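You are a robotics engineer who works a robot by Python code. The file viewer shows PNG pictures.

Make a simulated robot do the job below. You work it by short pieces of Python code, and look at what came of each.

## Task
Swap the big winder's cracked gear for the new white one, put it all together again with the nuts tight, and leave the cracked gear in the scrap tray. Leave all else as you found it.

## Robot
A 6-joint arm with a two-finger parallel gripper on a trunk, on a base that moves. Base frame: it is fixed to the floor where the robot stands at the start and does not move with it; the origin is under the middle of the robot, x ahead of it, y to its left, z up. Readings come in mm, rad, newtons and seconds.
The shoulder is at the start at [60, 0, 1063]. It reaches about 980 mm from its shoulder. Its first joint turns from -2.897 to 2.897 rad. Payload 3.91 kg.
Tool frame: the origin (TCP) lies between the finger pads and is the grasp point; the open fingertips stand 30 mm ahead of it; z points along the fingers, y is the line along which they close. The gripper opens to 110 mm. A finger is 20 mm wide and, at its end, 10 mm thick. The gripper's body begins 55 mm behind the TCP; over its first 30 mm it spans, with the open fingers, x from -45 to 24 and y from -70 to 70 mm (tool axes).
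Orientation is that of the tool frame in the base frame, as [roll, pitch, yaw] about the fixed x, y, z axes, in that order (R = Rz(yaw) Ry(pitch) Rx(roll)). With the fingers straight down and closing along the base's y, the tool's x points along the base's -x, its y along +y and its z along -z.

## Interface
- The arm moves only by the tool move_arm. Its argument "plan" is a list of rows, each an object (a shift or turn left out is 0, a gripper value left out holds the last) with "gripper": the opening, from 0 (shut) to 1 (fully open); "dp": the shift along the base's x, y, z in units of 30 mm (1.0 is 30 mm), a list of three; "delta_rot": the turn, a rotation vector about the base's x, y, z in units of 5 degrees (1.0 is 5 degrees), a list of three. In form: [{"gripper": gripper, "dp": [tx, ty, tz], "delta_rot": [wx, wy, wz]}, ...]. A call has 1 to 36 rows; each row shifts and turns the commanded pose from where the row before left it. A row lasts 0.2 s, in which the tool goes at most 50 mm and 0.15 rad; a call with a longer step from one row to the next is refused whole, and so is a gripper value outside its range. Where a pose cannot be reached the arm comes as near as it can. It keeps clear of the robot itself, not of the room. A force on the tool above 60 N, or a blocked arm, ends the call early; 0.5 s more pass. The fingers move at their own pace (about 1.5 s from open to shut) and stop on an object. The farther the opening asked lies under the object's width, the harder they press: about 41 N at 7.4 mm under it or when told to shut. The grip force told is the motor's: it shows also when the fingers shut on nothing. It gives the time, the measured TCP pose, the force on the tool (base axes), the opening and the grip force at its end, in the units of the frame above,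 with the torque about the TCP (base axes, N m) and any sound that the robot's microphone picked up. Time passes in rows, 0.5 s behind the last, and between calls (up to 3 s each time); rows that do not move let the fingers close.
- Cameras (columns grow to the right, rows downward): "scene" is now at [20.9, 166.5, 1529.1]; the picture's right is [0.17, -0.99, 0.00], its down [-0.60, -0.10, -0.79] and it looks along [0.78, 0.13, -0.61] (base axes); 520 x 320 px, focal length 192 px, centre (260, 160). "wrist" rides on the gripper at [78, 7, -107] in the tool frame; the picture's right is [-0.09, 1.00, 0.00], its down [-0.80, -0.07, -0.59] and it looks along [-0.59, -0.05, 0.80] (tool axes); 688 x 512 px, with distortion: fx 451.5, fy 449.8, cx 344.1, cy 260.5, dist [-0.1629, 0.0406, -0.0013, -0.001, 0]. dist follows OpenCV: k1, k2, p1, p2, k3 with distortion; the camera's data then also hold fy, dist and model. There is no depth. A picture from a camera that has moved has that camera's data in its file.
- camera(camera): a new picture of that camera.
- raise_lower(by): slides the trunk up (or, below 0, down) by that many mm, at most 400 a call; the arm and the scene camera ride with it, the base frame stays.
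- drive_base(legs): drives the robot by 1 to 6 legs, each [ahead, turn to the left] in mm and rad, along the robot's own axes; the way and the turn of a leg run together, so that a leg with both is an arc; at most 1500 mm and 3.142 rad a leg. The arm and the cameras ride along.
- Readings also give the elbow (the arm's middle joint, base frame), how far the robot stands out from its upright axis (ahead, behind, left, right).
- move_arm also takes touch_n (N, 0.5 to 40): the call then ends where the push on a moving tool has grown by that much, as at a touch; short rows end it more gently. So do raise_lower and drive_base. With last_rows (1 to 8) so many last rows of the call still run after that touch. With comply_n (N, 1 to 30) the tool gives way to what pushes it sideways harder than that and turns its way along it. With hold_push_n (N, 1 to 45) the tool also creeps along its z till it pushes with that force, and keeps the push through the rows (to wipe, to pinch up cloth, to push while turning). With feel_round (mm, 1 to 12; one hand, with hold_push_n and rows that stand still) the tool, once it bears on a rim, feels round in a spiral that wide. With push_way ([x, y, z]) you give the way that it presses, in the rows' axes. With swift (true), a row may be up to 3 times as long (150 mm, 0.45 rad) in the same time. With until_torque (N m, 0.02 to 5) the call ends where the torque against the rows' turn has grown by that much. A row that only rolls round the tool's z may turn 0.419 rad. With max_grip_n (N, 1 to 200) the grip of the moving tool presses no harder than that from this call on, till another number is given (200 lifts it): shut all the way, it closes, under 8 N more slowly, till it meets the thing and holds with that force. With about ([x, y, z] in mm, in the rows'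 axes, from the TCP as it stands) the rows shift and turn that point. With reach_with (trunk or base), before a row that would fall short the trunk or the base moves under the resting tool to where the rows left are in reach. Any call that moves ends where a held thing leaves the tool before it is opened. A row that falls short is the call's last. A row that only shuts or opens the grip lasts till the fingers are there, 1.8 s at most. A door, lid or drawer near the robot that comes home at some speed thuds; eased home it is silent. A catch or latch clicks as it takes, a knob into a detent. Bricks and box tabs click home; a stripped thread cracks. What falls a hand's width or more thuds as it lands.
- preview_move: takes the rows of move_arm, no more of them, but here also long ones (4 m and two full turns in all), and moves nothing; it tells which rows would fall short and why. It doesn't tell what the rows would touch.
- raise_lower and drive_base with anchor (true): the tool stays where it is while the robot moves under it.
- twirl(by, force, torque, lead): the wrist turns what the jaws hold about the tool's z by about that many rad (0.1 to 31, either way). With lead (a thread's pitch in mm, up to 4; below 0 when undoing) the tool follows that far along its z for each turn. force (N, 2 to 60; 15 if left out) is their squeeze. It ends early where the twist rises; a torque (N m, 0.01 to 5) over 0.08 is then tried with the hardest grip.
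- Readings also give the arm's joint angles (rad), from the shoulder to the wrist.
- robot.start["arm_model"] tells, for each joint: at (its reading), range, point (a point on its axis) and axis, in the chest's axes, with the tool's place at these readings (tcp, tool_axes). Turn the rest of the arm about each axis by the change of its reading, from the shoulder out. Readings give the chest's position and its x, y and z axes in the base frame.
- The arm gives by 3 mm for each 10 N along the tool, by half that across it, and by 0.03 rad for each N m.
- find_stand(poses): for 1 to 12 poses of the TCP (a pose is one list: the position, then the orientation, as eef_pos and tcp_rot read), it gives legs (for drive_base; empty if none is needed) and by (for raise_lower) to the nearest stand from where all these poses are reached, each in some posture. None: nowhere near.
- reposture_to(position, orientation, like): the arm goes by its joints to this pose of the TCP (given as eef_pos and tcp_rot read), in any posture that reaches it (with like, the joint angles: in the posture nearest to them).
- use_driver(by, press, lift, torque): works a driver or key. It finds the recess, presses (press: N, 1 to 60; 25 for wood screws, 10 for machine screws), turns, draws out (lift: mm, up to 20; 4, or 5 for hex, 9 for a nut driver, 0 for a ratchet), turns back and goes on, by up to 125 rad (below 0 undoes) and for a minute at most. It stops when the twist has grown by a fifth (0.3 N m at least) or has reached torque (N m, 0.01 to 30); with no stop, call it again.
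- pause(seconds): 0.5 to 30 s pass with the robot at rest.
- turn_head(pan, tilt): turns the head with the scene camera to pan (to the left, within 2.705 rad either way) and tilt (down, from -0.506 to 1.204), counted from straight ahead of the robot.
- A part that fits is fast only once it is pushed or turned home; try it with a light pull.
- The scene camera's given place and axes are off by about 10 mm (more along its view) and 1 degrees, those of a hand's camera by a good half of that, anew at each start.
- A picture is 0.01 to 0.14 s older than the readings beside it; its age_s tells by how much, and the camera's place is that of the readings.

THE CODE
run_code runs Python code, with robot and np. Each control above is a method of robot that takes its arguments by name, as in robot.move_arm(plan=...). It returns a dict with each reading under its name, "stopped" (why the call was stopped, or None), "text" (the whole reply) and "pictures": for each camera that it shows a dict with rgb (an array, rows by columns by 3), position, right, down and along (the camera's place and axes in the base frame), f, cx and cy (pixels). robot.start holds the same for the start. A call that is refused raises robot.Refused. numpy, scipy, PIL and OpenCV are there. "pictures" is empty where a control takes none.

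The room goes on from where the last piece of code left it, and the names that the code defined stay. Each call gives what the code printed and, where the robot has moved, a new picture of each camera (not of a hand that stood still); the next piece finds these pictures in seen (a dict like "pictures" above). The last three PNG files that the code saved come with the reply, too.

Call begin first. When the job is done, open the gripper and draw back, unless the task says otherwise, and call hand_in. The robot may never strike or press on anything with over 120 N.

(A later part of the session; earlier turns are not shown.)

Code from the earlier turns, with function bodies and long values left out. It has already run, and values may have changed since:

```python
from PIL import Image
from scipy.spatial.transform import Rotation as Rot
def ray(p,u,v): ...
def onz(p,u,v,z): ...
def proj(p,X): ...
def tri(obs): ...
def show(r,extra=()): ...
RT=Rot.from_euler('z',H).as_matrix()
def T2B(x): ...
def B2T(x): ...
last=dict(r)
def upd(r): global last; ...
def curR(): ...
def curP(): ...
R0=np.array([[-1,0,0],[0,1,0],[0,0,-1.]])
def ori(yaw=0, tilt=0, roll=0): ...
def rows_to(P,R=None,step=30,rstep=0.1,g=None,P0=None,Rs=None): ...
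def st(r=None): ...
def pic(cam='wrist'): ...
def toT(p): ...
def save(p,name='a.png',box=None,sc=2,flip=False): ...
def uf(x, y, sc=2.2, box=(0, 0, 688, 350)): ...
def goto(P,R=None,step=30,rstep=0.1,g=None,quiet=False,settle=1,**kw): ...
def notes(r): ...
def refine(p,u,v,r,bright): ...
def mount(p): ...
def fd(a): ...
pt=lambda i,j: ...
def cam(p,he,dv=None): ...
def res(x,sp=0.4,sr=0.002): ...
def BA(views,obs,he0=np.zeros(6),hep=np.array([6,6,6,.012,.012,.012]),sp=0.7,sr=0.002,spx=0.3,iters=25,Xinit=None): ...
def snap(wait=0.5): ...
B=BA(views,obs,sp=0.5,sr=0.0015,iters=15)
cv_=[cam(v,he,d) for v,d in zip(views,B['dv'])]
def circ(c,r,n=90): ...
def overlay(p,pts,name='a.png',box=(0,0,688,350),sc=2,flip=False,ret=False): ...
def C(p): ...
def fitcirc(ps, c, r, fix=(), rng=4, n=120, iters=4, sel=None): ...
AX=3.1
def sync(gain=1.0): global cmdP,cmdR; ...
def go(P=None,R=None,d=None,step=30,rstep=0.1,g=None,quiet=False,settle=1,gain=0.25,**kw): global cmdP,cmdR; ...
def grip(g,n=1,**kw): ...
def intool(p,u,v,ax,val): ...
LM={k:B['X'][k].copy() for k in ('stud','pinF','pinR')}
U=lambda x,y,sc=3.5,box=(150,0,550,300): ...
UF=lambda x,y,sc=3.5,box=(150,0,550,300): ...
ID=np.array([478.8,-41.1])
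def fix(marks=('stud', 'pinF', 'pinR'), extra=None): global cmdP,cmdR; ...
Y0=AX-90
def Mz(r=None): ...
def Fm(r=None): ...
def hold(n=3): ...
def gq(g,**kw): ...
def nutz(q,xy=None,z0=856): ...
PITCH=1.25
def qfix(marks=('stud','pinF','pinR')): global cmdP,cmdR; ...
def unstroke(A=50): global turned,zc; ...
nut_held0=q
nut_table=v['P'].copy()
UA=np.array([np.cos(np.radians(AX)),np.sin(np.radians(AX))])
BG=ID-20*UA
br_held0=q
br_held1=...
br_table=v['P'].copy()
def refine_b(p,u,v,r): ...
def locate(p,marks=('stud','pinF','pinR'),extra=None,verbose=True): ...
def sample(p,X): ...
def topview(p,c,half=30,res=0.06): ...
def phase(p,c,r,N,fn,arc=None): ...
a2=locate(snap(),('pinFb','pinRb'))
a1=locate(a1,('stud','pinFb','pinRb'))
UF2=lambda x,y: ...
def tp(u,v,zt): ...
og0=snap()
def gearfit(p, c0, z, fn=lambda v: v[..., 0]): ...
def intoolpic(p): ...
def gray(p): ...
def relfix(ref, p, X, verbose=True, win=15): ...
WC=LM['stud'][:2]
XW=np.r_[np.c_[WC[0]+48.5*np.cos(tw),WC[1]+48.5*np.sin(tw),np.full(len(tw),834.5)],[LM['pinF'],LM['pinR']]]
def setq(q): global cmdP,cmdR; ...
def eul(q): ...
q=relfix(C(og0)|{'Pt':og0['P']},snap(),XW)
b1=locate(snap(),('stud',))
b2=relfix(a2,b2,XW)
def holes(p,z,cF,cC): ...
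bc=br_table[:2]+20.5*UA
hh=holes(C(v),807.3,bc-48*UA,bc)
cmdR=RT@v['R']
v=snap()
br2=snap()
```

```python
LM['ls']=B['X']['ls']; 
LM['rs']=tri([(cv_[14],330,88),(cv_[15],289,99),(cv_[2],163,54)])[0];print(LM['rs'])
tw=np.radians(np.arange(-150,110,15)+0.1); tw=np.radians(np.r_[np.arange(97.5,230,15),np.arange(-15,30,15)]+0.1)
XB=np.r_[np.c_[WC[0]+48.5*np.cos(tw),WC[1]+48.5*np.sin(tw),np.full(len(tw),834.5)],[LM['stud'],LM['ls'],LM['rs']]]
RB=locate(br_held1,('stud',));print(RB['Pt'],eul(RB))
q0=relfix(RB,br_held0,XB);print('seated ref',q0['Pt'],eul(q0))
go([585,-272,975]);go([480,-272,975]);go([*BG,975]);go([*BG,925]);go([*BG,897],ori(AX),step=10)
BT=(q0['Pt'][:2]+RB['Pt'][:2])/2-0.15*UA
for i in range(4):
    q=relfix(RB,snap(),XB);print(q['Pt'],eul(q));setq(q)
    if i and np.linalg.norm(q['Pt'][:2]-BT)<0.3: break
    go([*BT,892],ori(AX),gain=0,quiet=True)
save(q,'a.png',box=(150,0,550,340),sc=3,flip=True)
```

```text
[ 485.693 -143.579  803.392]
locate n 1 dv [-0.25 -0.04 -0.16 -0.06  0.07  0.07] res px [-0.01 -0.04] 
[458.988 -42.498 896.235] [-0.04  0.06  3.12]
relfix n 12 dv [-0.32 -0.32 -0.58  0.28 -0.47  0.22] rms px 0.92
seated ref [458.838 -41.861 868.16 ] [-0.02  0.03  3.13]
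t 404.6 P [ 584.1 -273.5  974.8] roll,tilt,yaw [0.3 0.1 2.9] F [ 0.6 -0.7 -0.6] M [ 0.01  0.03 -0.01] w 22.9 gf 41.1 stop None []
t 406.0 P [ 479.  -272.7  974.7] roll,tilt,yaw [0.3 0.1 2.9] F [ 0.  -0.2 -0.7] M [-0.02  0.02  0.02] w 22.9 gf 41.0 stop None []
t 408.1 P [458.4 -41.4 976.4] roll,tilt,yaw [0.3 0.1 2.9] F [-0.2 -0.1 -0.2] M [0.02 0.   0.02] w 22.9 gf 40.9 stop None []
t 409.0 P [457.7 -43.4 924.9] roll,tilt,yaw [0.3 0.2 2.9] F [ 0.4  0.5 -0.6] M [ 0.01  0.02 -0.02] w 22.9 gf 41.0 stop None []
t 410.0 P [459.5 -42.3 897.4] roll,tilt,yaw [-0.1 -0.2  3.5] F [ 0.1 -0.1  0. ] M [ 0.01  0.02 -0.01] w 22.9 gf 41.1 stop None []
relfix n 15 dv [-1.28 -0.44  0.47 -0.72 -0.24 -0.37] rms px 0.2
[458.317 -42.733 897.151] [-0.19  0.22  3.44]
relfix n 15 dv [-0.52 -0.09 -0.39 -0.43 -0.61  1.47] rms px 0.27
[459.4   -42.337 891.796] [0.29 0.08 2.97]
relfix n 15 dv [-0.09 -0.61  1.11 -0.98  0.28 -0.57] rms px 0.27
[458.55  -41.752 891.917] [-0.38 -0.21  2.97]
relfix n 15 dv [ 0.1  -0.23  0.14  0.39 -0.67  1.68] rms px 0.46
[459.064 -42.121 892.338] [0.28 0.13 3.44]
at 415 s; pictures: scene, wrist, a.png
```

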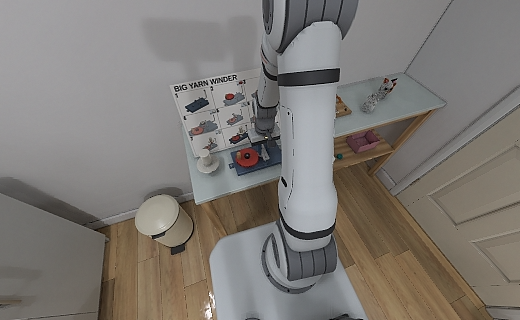

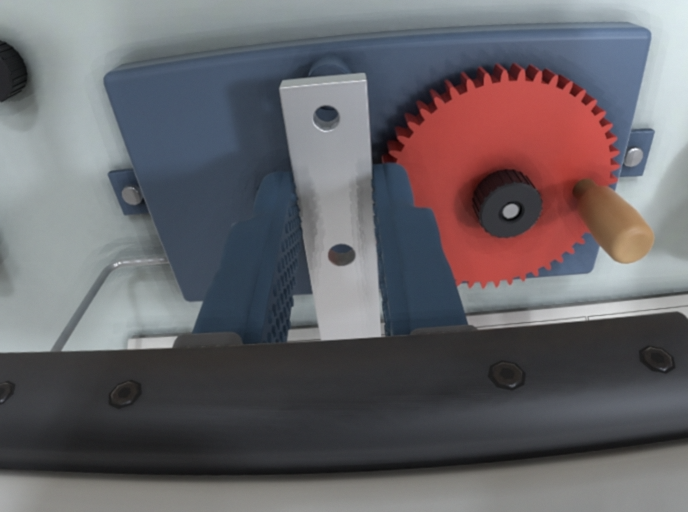

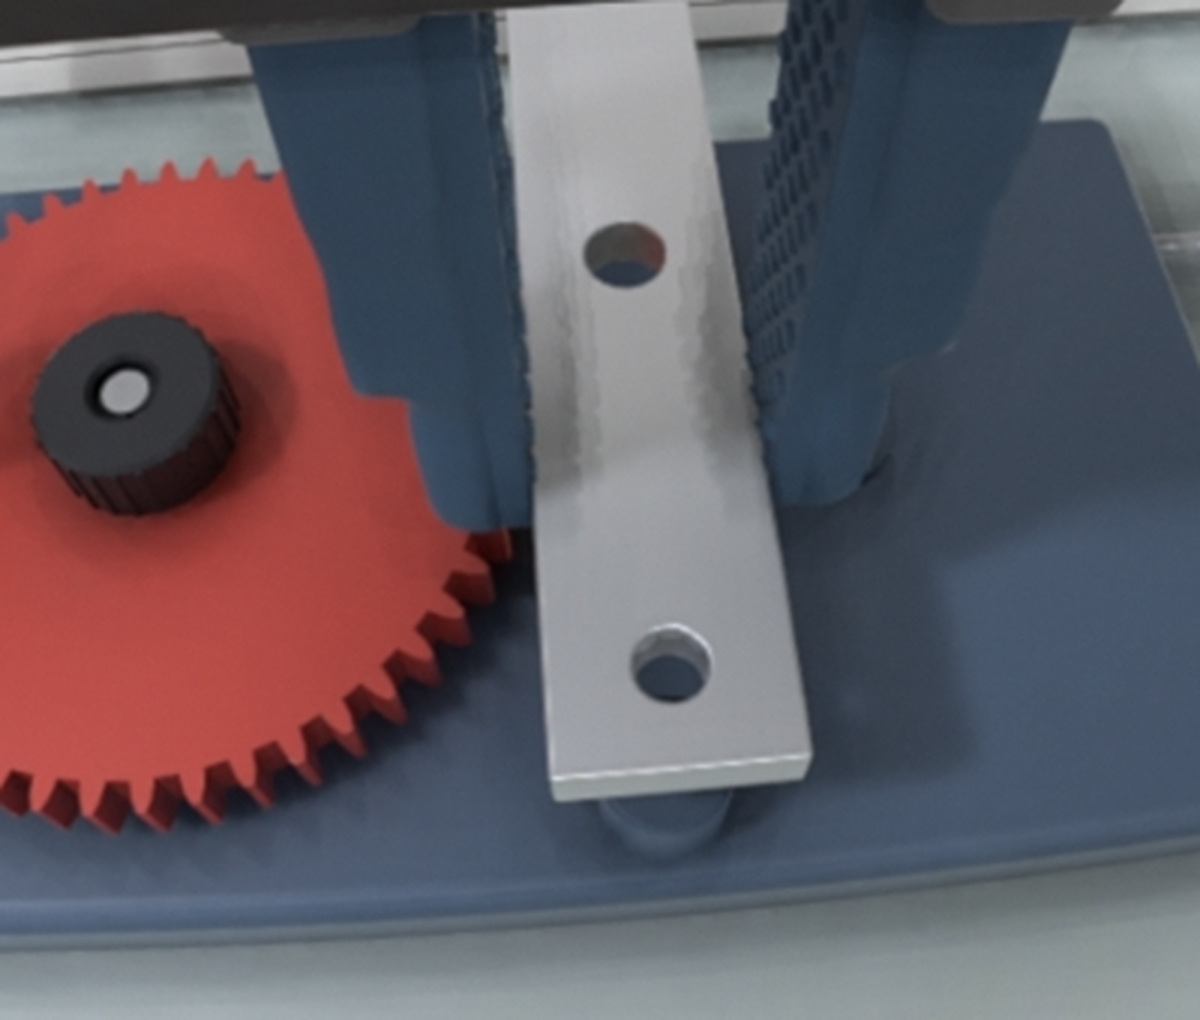

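```python
def halfR(R,f=0.5): return Rot.from_rotvec(f*Rot.from_matrix(R@cmdR.T).as_rotvec()).as_matrix()@cmdR
r=go([*BT,879],halfR(ori(AX)),gain=0,step=1,touch_n=3)
q=relfix(RB,snap(),XB);print(q['Pt'],eul(q),Fm());save(q,'a.png',box=(150,0,550,340),sc=3,flip=True)
if not r['stopped']:
    setq(q)
    r=go([*BT,864],gain=0,step=0.7,touch_n=4)
    q=relfix(q0,snap(),XB);print(q['Pt'],eul(q),Fm());save(q,'b.png',box=(150,0,550,340),sc=3,flip=True)
```

```text
t 417.6 P [459.3 -43.4 879. ] roll,tilt,yaw [-0.3 -0.   2.8] F [-0.3  0.8 -1.3] M [-0.01 -0.03 -0.02] w 22.9 gf 40.8 stop None []
relfix n 14 dv [-0.64  0.9  -0.31  2.51  1.95  2.28] rms px 0.57
[458.454 -42.039 878.734] [-0.11  0.1   2.96] [-0.1   -0.262 -0.55 ]
t 422.0 P [458.3 -42.5 867.6] roll,tilt,yaw [-0.1 -0.   2.8] F [-0.1  0.  -0.2] M [ 0.03  0.03 -0.02] w 22.9 gf 41.5 stop stopped in row 17: the force on the tool changed by as much as was asked; the commanded pose now lies on the row's line, as far along as the tool got []
   >> stopped in row 17: the force on the tool changed by as much as was asked; the commanded pose now lies on the row's line, as far along as the tool got
relfix n 15 dv [-0.07  0.07 -0.01  0.49 -4.68  2.58] rms px 0.37
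[458.467 -42.289 867.627] [-0.13 -0.27  2.98] [-0.109 -0.195  0.83 ]
at 423 s; pictures: scene, wrist, a.png, b.png
```

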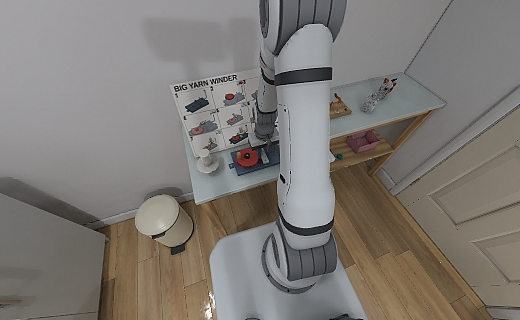

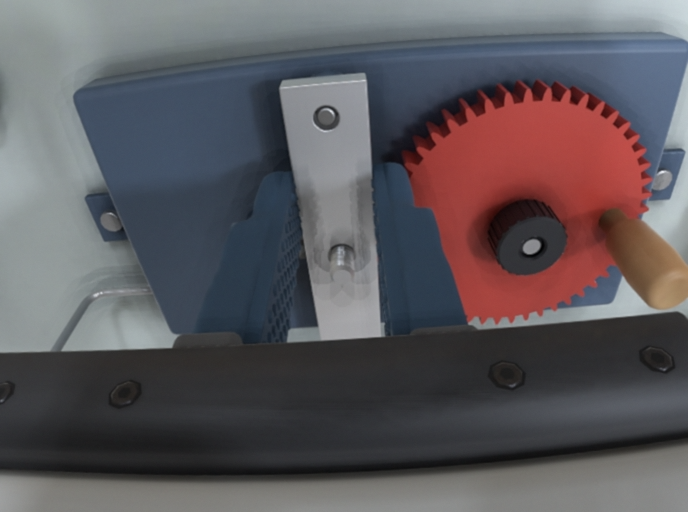

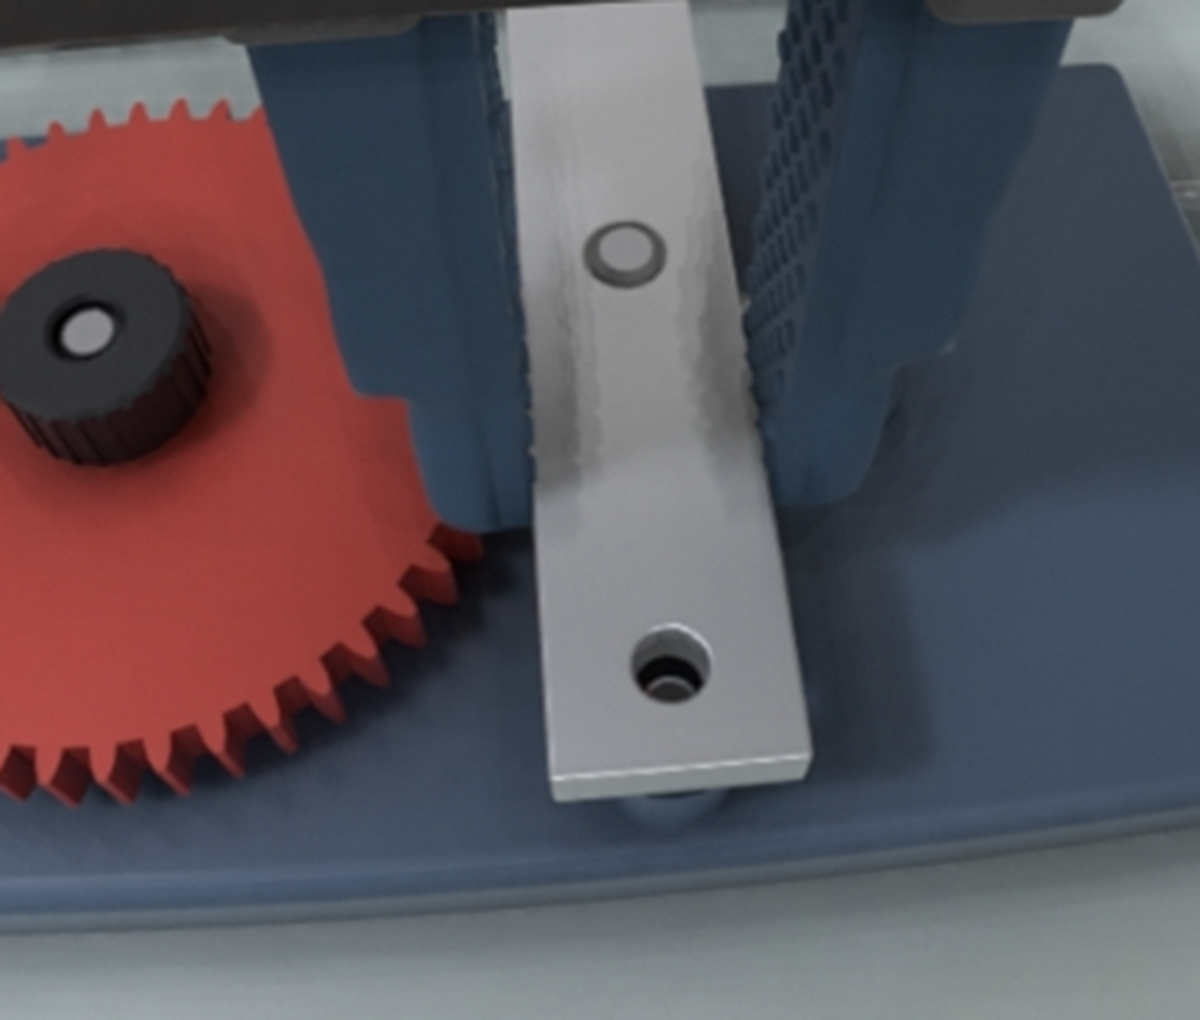

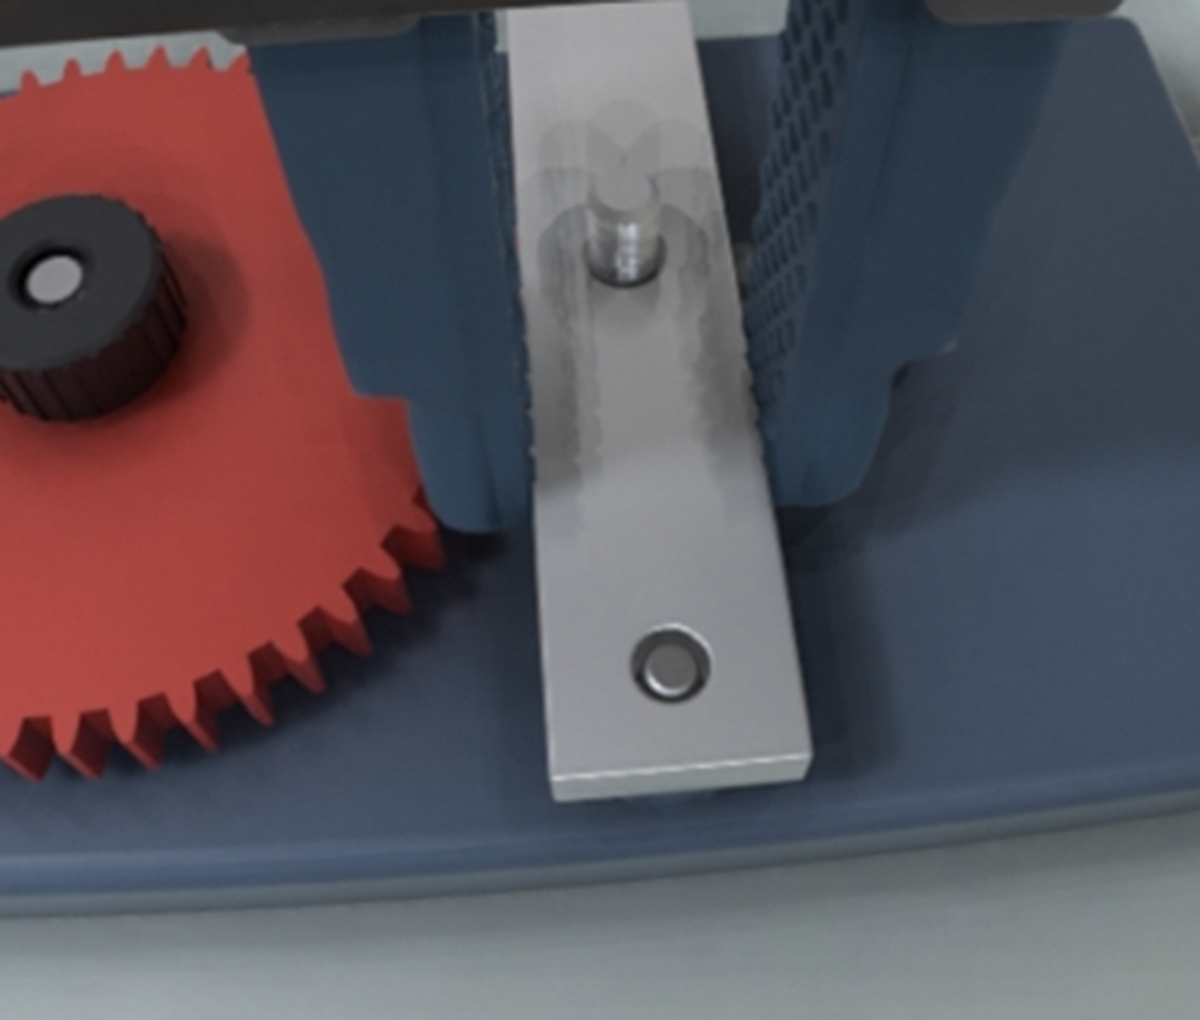

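```python
setq(q)
gq(0.33)
go(d=[0,0,30],step=5)
go([470,-41,935],ori(AX),g=0.6)
c1=locate(snap());save(c1,'a.png',box=(150,0,550,300),flip=True,sc=3.5)
go([420,-150,950],g=0.36);go([*nut_table[:2],950]);go([*nut_table[:2],860],step=15)
v=snap()
def nutfit(p,c,z):
    far=lambda k,a,X:((X-np.r_[c,z])@p['R'][:,0])<3
    return fitcirc([p],[*c,z],12.15,fix=(2,3),rng=5,iters=5,sel=far)
print(v['P'],nutfit(C(v),nut_table[:2],813.4))
nh=intoolpic(nut_held0);print('held before',nutfit(nh,[0,0],-19.1))
nf=nutfit(C(v),nut_table[:2],813.4)[0];overlay(C(v),[circ(nf[:3],nf[3])],'b.png',box=(200,50,500,275),sc=4)
```

```text
t 424.7 P [458.3 -41.9 899.8] roll,tilt,yaw [-0.1 -0.   2.8] F [-0.9  0.1 -0.4] M [0.01 0.01 0.01] w 37.1 gf 0.0 stop None []
t 425.4 P [469.5 -40.1 935.4] roll,tilt,yaw [-0.3 -0.   2.8] F [ 1.   0.2 -0.1] M [-0.02  0.01  0.02] w 65.6 gf 0.0 stop None []
locate n 3 dv [ 0.54  0.04 -0.64  0.05  0.09  1.9 ] res px [-0.25  0.19 -0.57  0.09  1.01 -0.31] 
t 427.4 P [ 419.6 -149.5  950.9] roll,tilt,yaw [-0.1 -0.1  3. ] F [-0.4  0.6  0.4] M [-0.01 -0.01  0.02] w 39.8 gf 0.1 stop None []
t 428.5 P [ 420.4 -189.3  949.1] roll,tilt,yaw [-0.1 -0.   2.8] F [-0.1 -0.9  0.1] M [-0.   -0.01 -0.03] w 39.8 gf 0.1 stop None []
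t 430.1 P [ 418.6 -190.4  859.4] roll,tilt,yaw [-0.1 -0.   2.8] F [-0.4  0.3 -0.3] M [-0.01 -0.01 -0.01] w 39.8 gf 0.0 stop None []
[ 419.519 -190.285  859.084] (array([ 418.771, -189.095,  813.4  ,   12.15 ]), 67, 0.2770809276747168)
held before (array([ -0.067,  -0.11 , -19.1  ,  12.15 ]), 63, 0.4933898733407488)
at 431 s; pictures: scene, wrist, a.png, b.png
```

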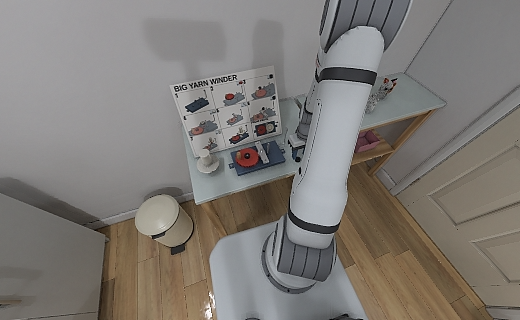

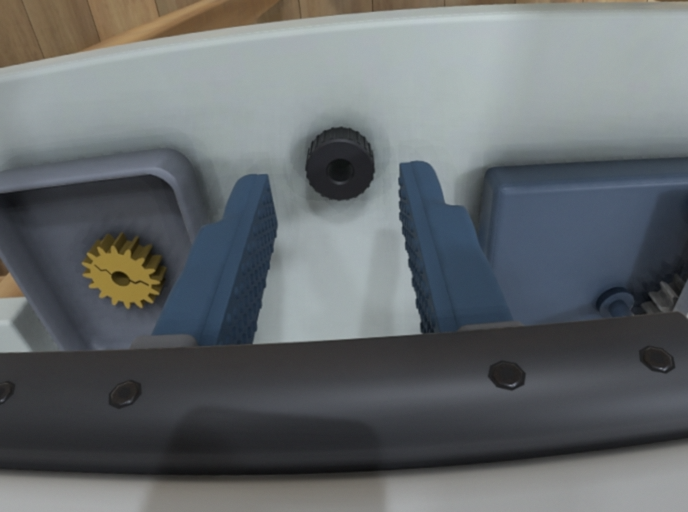

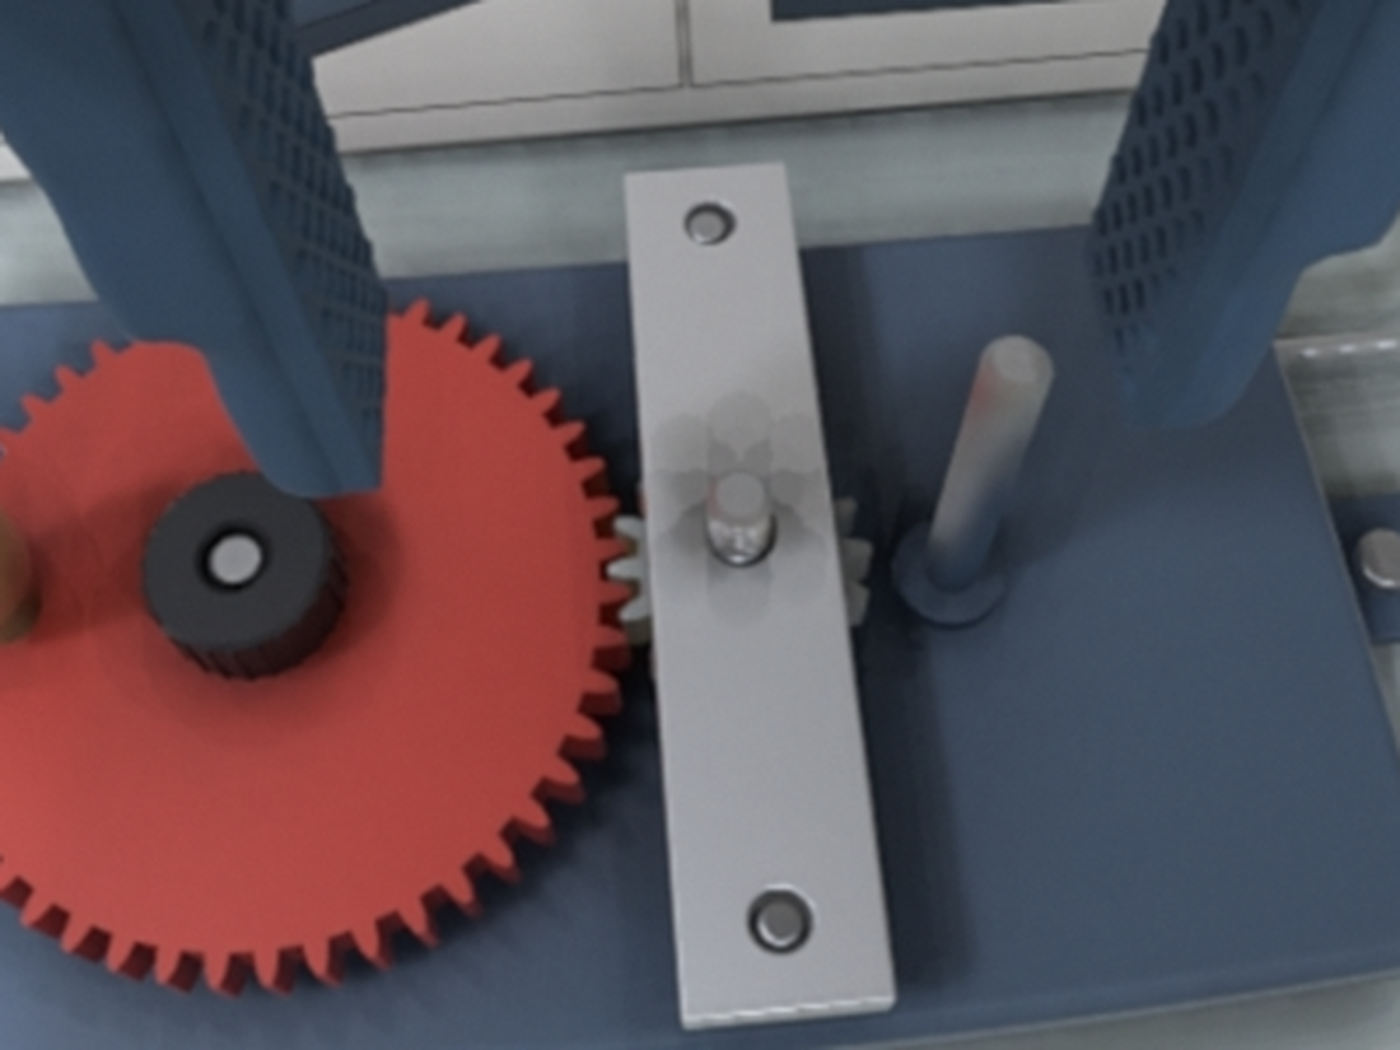

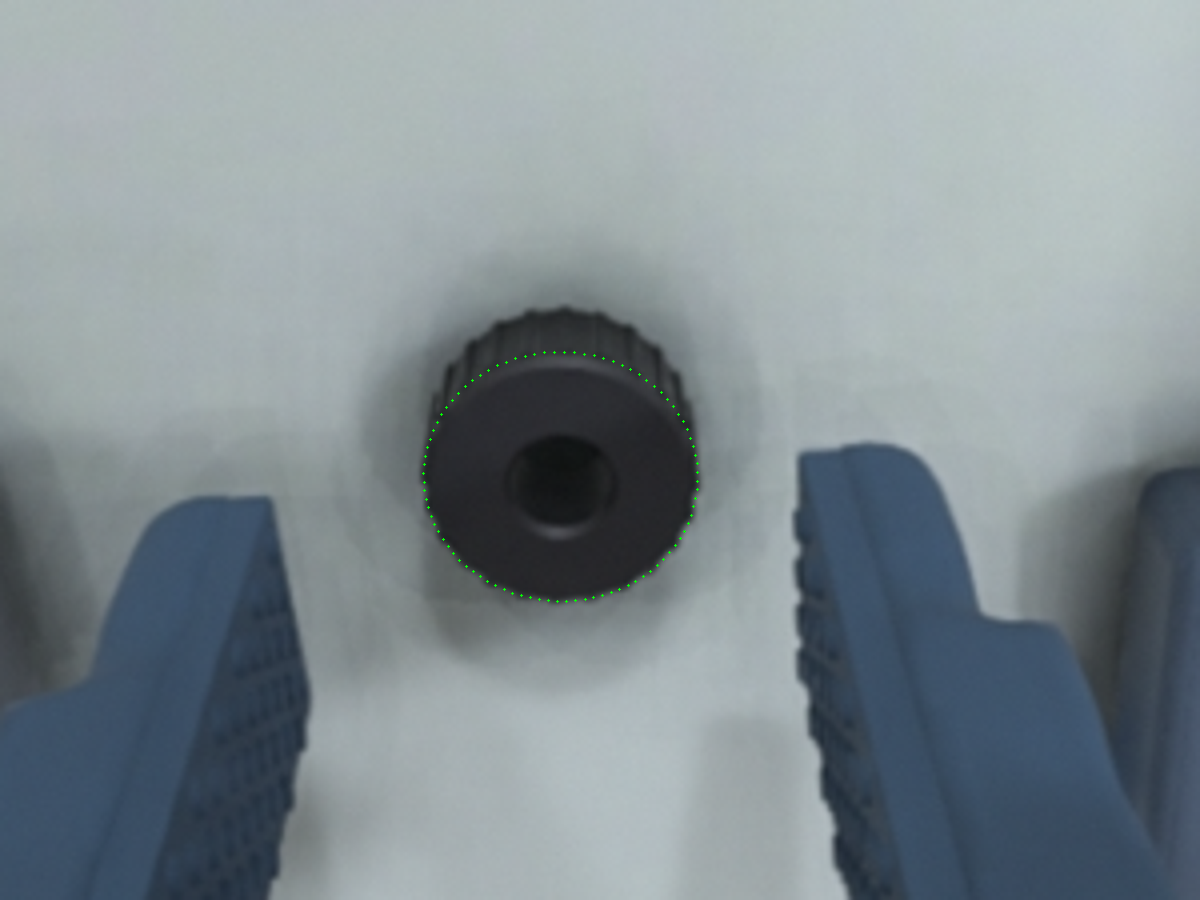

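```python
cmdP=v['P'].copy();cmdR=RT@v['R']
r=go([nf[0],nf[1],832.8],halfR(ori(AX)),step=3,touch_n=3,gain=0)
v=snap();e=nutfit(intoolpic(v),[0,0],813.4-v['P'][2]);print(v['P'],e)
if abs(e[0][0])>0.5:
    go(d=[e[0][0]*0.8,e[0][1]*0.8,0],gain=0);v=snap();e=nutfit(intoolpic(v),[0,0],813.4-v['P'][2]);print(v['P'],e)
grip(0,n=2,max_grip_n=25)
go(d=[0,0,25],step=5)
nh2=snap();print('held now',nutfit(intoolpic(nh2),[0,0],-19.1))
Image.fromarray(np.hstack([nut_held0['rgb'][130:280,260:410],nh2['rgb'][130:280,260:410]])).resize((1400,700),Image.LANCZOS).save('a.png')
```

```text
t 432.9 P [ 420.4 -187.   834.8] roll,tilt,yaw [-0.1 -0.   2.8] F [ 0.5 -1.   0.1] M [-0.    0.04 -0.02] w 39.8 gf 0.1 stop None []
[ 420.269 -187.297  834.684] (array([  0.297,  -1.531, -21.284,  12.15 ]), 67, 0.3590371701978051)
t 435.0 P [ 420.7 -187.   834.3] roll,tilt,yaw [-0.1 -0.   2.8] F [-0.1 -0.3  0.6] M [ 0.02 -0.03 -0.02] w 23.0 gf 23.6 stop None []
   >> mean force: [0.2, 0.03, 0.1]
t 436.3 P [ 420.2 -187.7  860.2] roll,tilt,yaw [-0.1 -0.   2.8] F [ 0.1 -0.7  0.2] M [ 0.01 -0.02 -0.01] w 23.0 gf 23.2 stop None []
held now (array([ -1.112,   0.125, -19.1  ,  12.15 ]), 55, 0.31679042241022004)
at 437 s; pictures: scene, wrist, a.png
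```

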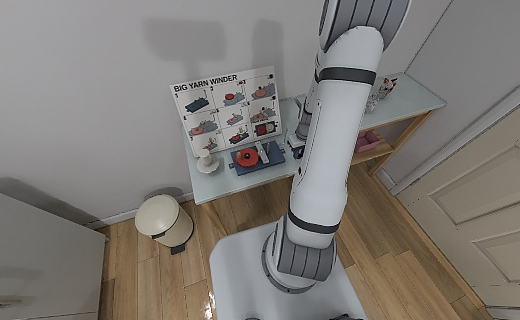

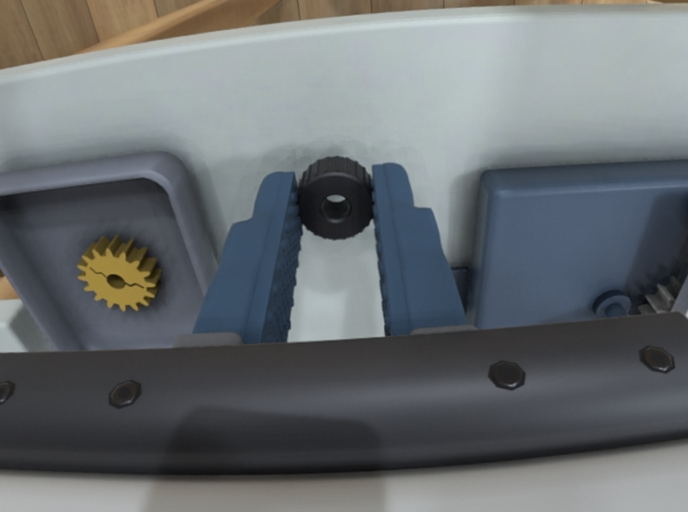

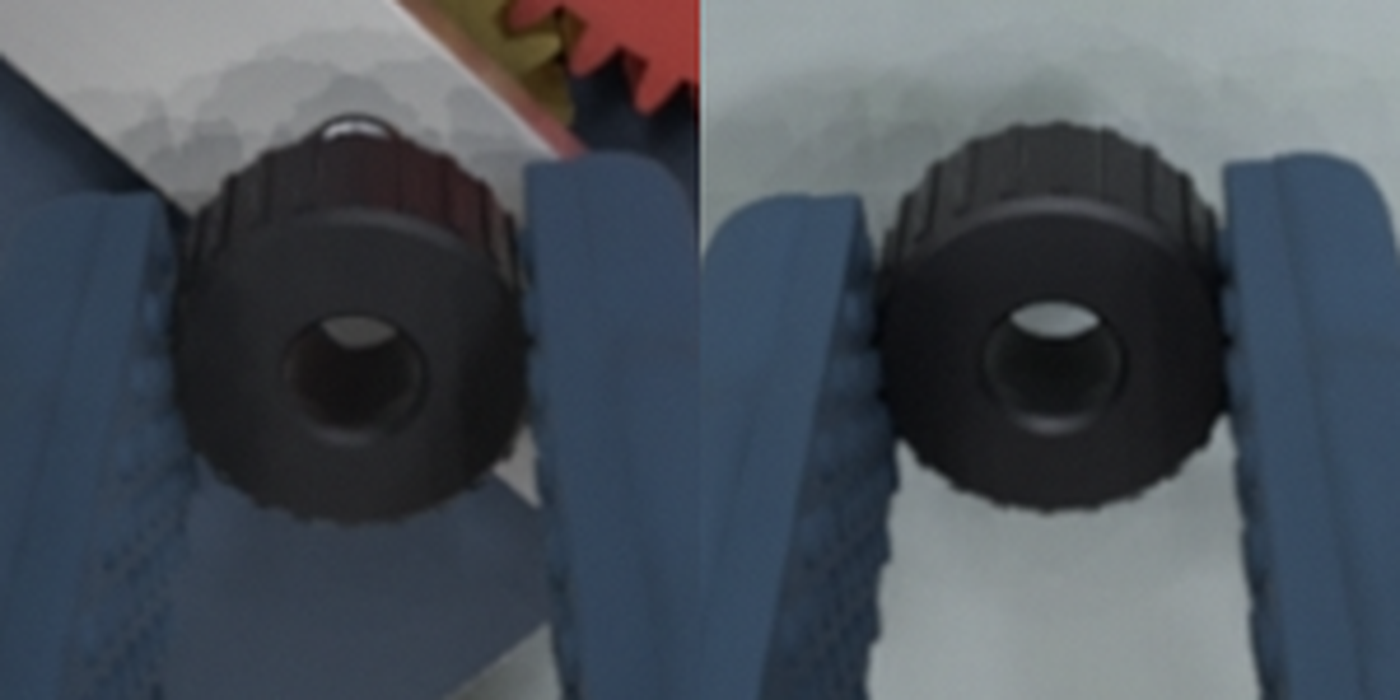

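```python
go([420,-188,950]);go([*ID,950],ori(Y0+50));go([*ID,915]);go([*ID,896],step=6)
RN=nut_held0
tw=np.radians(np.arange(-172.5,-60,7.5)+0.1)
XN=np.r_[np.c_[WC[0]+48.5*np.cos(tw),WC[1]+48.5*np.sin(tw),np.full(len(tw),834.5)],[LM['stud'],LM['pinF'],LM['rs']]]
print(RN['Pt'],eul(RN))
NT=RN['Pt'][:2]*0.5+ID*0.5
for i in range(4):
    q=relfix(RN,snap(),XN);print(q['Pt'],eul(q));setq(q)
    if np.linalg.norm(q['Pt'][:2]-NT)<0.35: break
    go(cmdP+0.7*(np.r_[NT,cmdP[2]-1.5]-cmdP),halfR(ori(Y0+50)),gain=0,quiet=True)
r=go([*NT,878],gain=0,step=0.7,touch_n=3)
q=relfix(RN,snap(),XN);print(q['Pt'],eul(q),Fm(),nutz(q,z0=861));save(q,'a.png',box=(150,0,550,300),sc=3)
```

```text
t 438.1 P [ 420.4 -186.4  950.3] roll,tilt,yaw [-0.1 -0.   2.8] F [-0.6  0.4  0.2] M [-0.02 -0.01 -0.04] w 23.0 gf 23.4 stop None []
t 440.0 P [478.9 -39.9 949.1] roll,tilt,yaw [  0.   -0.2 -36.6] F [ 0.2 -0.5  0.2] M [-0.02 -0.01  0.03] w 23.0 gf 23.1 stop None []
t 441.1 P [478.8 -41.4 915.7] roll,tilt,yaw [  0.   -0.1 -36.5] F [ 0.7  0.  -0.3] M [-0.02 -0.01  0.01] w 23.0 gf 23.3 stop None []
t 442.3 P [480.3 -42.  894.7] roll,tilt,yaw [  0.   -0.2 -36.5] F [0.2 1.1 0.3] M [-0.05  0.02 -0.02] w 23.0 gf 22.7 stop None []
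[478.821 -40.881 894.679] [  0.21  -0.3  -36.86]
relfix n 13 dv [-1.02  0.21  0.2  -0.11 -0.08  1.57] rms px 0.34
[478.911 -41.263 895.335] [  0.03   0.05 -36.44]
t 447.4 P [478.7 -40.7 882.8] roll,tilt,yaw [  0.   -0.1 -36.5] F [-0.3  0.6 -0.5] M [ 0.03 -0.04  0.02] w 23.0 gf 23.3 stop stopped in row 21: the force on the tool changed by as much as was asked; the commanded pose now lies on the row's line, as far along as the tool got []
   >> stopped in row 21: the force on the tool changed by as much as was asked; the commanded pose now lies on the row's line, as far along as the tool got
relfix n 13 dv [-0.73 -0.72 -0.83  0.55 -0.5   1.56] rms px 0.57
[478.681 -41.152 882.004] [  0.08   0.05 -36.44] [ 0.426  0.459 -0.31 ] (array([478.8  , -41.1  , 860.915,  12.15 ]), 31, 0.30238630923748566)
at 448 s; pictures: scene, wrist, a.png
```

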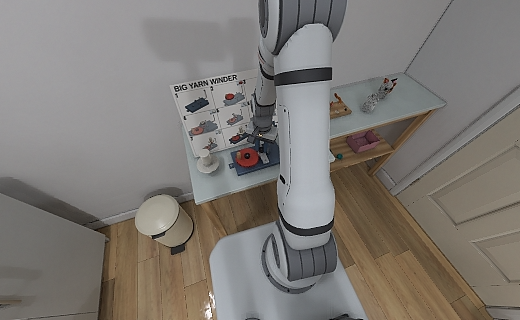

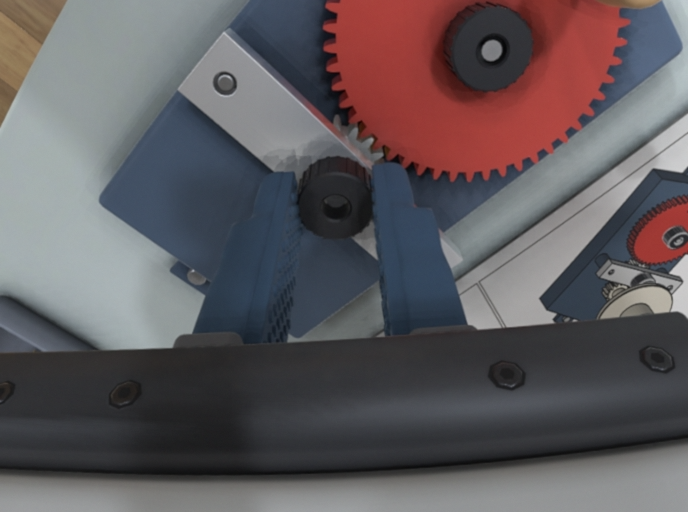

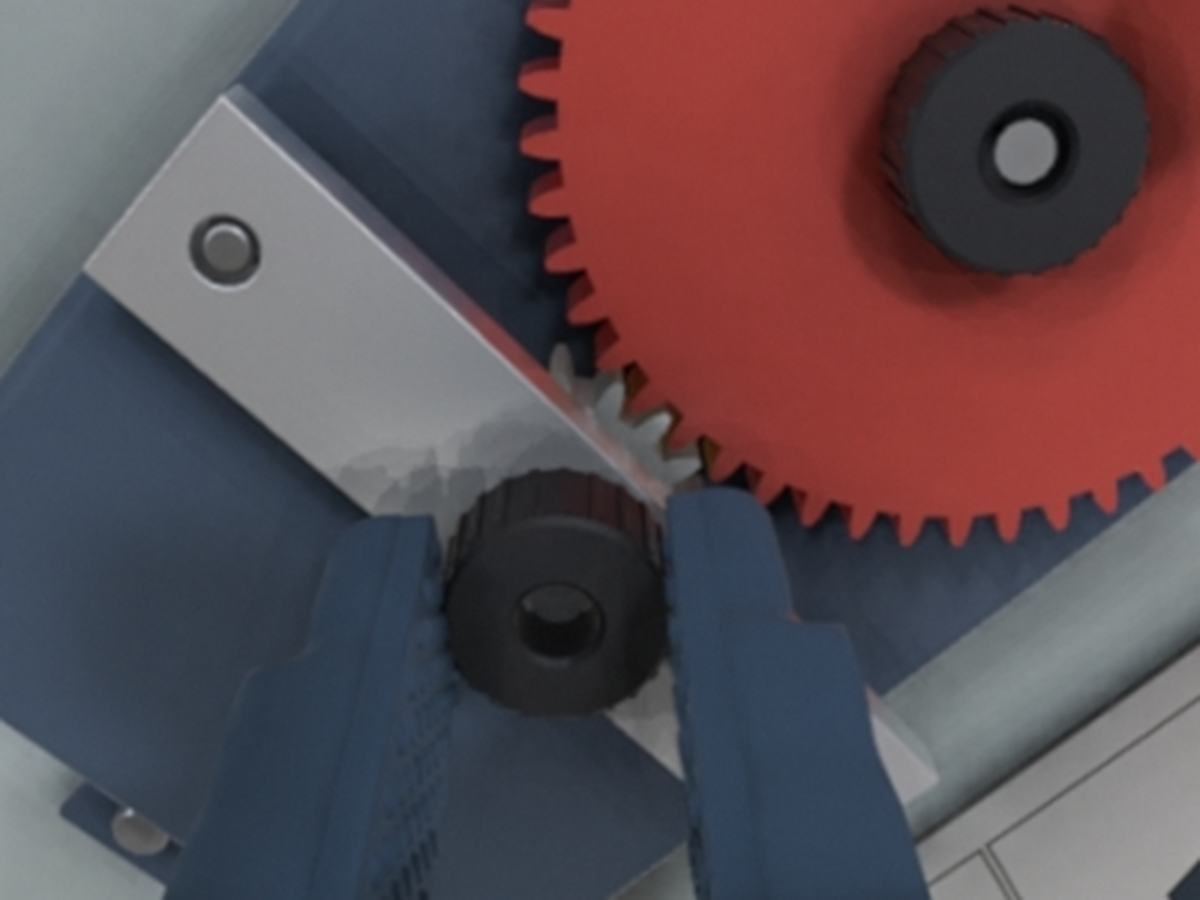

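```python
setq(q)
go([*ID,q['Pt'][2]-1.0],gain=0,quiet=True);print(hold(3))
r=go([*ID,cmdP[2]-0.35],ori(Y0-50),gain=0,rstep=0.1,until_torque=0.12)
print(hold(3),Mz())
q=locate(snap(),('stud','pinR'));print(q['Pt'],nutz(q,z0=860.5))
setq(q)
go(d=[0,0,2.2],gain=0,quiet=True);print('pull',hold(4))
q=locate(snap(),('stud','pinR'));print(q['Pt'],nutz(q,z0=860.5));save(q,'a.png',box=(150,0,550,300),sc=3)
```

```text
[-0.305  0.325  3.28 ]
t 453.1 P [478.7 -40.7 882.4] roll,tilt,yaw [  -0.1   -0.2 -137.1] F [-1.1 -0.1  0.1] M [-0.02 -0.    0.02] w 23.0 gf 23.1 stop None []
[-0.202 -0.077  0.48 ] -0.03
locate n 2 dv [-0.39 -0.35 -1.38 -0.33  0.16  0.04] res px [ 0.27 -0.03 -0.26  0.01] 
[478.749 -40.893 881.088] (array([478.8 , -41.1 , 860.05,  12.15]), 32, 0.34337243790130556)
pull [-0.529 -0.094 -5.48 ]
locate n 2 dv [-0.39 -0.24 -1.32 -0.19  0.22  0.56] res px [ 0.27  0.11 -0.26 -0.13] 
[478.734 -40.836 881.166] (array([478.8  , -41.1  , 860.184,  12.15 ]), 32, 0.3008625529194624)
at 456 s; pictures: scene, wrist, a.png
```

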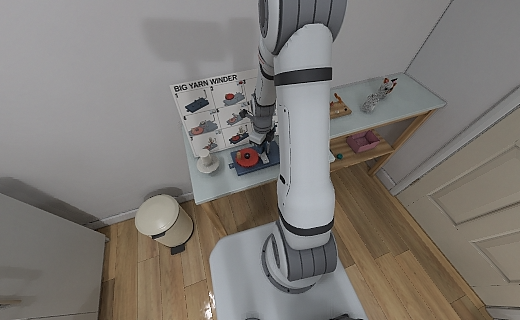

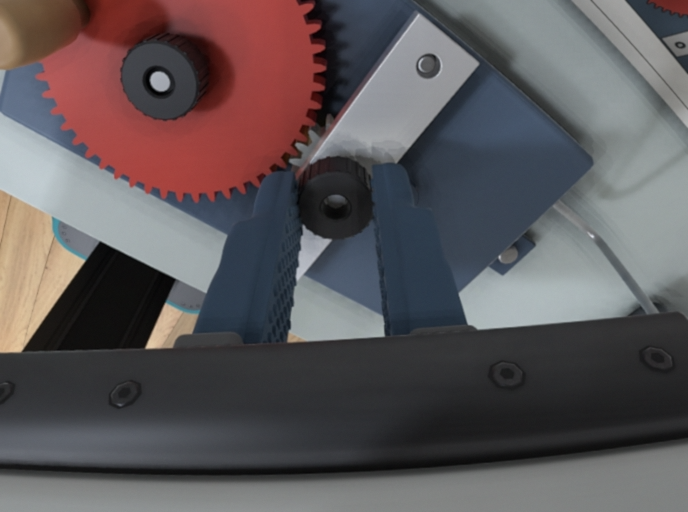

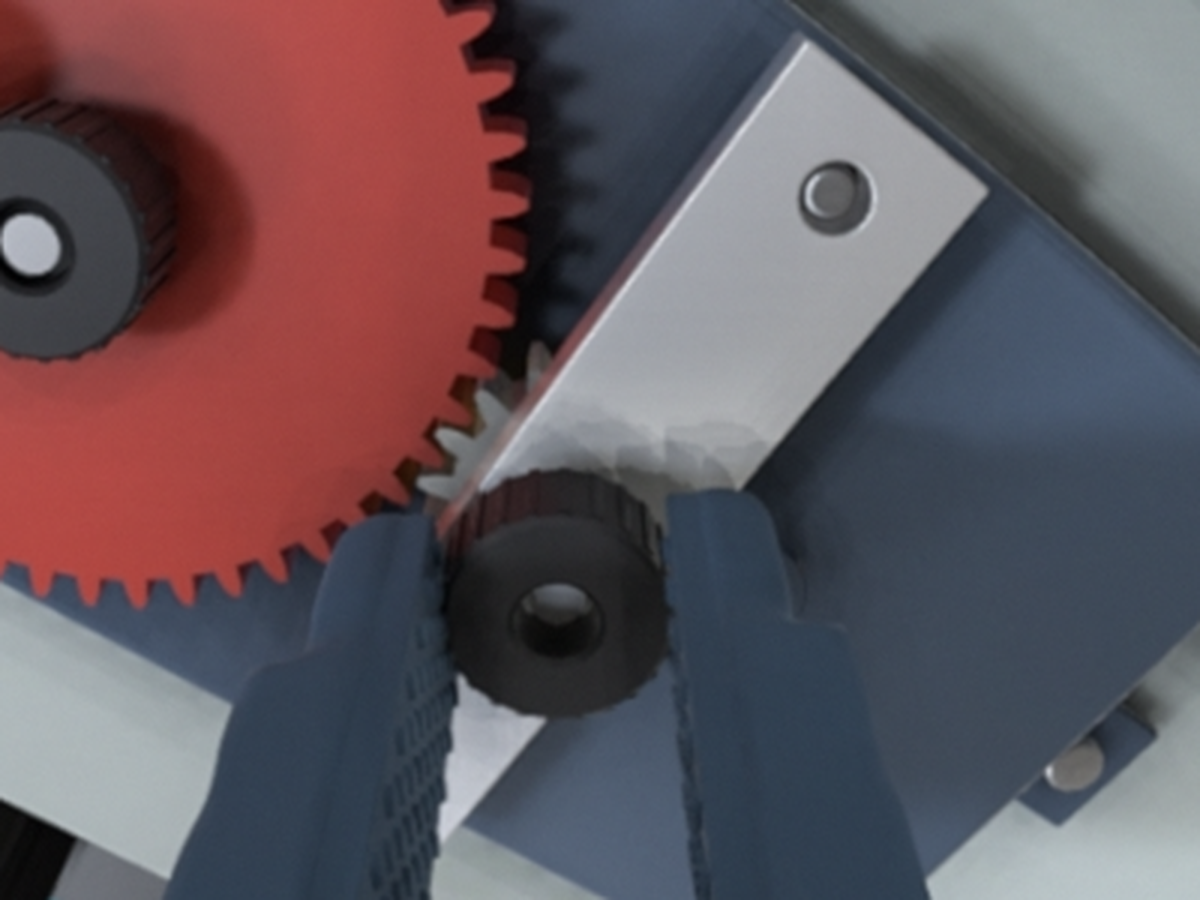

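```python
go(d=[0,0,-2.2],gain=0,quiet=True);print(hold(3))
tin=100
def instroke(A=50,tq=0.09,force=25):
    global tin
    gq(0.3)
    q=qfix(('stud','pinR'))
    zc=max(875.6,880.6-PITCH*tin/360)
    r=go([*ID,zc],halfR(ori(Y0-A),0.7) if 0 else ori(Y0+A),gain=0,rstep=0.3,quiet=True)
    if r['stopped']: return 'stop'
    gq(0,max_grip_n=force); f0=hold(2)
    y0=np.degrees(Rot.from_matrix(RT.T@curR()@R0.T).as_euler('xyz')[2])
    r=go([*ID,zc-PITCH*2*A/360],ori(Y0-A),gain=0,rstep=0.12,quiet=True,until_torque=tq)
    f1=hold(3);y1=np.degrees(Rot.from_matrix(RT.T@curR()@R0.T).as_euler('xyz')[2]);tin+=y0-y1
    print(round(tin),'F0',f0.round(1),'F1',f1.round(1),'M',Mz(),'w',last['grip_width'],curP().round(1),'prev',q['Pt'].round(1),round(y1-Y0,1))
    if r['stopped']: return 'torque'
for i in range(11):
    s_=instroke()
    if s_: print(s_);break
q=locate(snap(),('stud','pinR'));print(q['Pt'],nutz(q,z0=861-tin/360*1.25));save(q,'a.png',box=(150,0,550,300),sc=3)
```

```text
[-0.919  0.125  0.2  ]
200 F0 [-0.2  0.   0.4] F1 [-3.6 -2.1  0.6] M 0.0 w 23.2 [478.  -40.6 881.9] prev [478.9 -40.8 880.1] -50.4
301 F0 [-0.2 -0.2  0.4] F1 [-3.  -2.1  0. ] M 0.03 w 23.1 [477.5 -41.5 880.8] prev [478.4 -41.2 880. ] -49.7
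401 F0 [0.2 3.9 0.1] F1 [-1.3 -0.  -0.3] M -0.05 w 22.4 [479.5 -40.5 880.3] prev [479.9 -40.6 880.2] -50.0
501 F0 [ 2.4 -1.   0. ] F1 [-1.3 -0.  -0.1] M -0.03 w 22.3 [479.3 -40.8 880.1] prev [478.9 -40.9 879.5] -50.0
601 F0 [-0.5  0.1 -0.1] F1 [-1.5  0.3 -3.2] M -0.02 w 22.7 [478.2 -41.7 878.2] prev [478.9 -41.2 879.4] -50.1
701 F0 [ 2.8  2.3 -0.2] F1 [-0.6  0.2  0.5] M 0.01 w 23.0 [478.4 -40.5 880.3] prev [479.  -40.9 879.3] -50.1
801 F0 [-0.8  0.4 -0.2] F1 [-1.7  0.3 -0.2] M 0.0 w 23.1 [478.5 -40.9 878.7] prev [478.3 -41.5 878.2] -50.1
901 F0 [2.6 2.4 0.3] F1 [ 1.6  2.4 -0.4] M 0.01 w 22.6 [478.6 -41.3 878.3] prev [478.4 -41.  877.6] -50.0
1001 F0 [0.4 3.5 0.7] F1 [0.4 3.6 0.4] M 0.04 w 22.6 [478.1 -41.  879.5] prev [479.  -40.9 877. ] -50.2
1101 F0 [2.4 2.5 0.2] F1 [-3.3  0.9 -2.2] M 0.01 w 22.9 [477.8 -40.5 878.5] prev [478.7 -40.7 878.5] -49.4
1202 F0 [-0.4 -0.   0.7] F1 [ 0.9  3.5 -0.1] M 0.03 w 23.2 [477.9 -41.8 877.2] prev [479.2 -41.5 877.6] -50.5
locate n 2 dv [ 1.08  0.24 -1.01 -0.17 -0.09 -0.11] res px [ 0.15 -0.08 -0.09 -0.06] 
[478.518 -41.095 876.393] (array([478.8  , -41.1  , 856.209,  12.15 ]), 31, 0.24683691596442664)
at 559 s; pictures: scene, wrist, a.png
```

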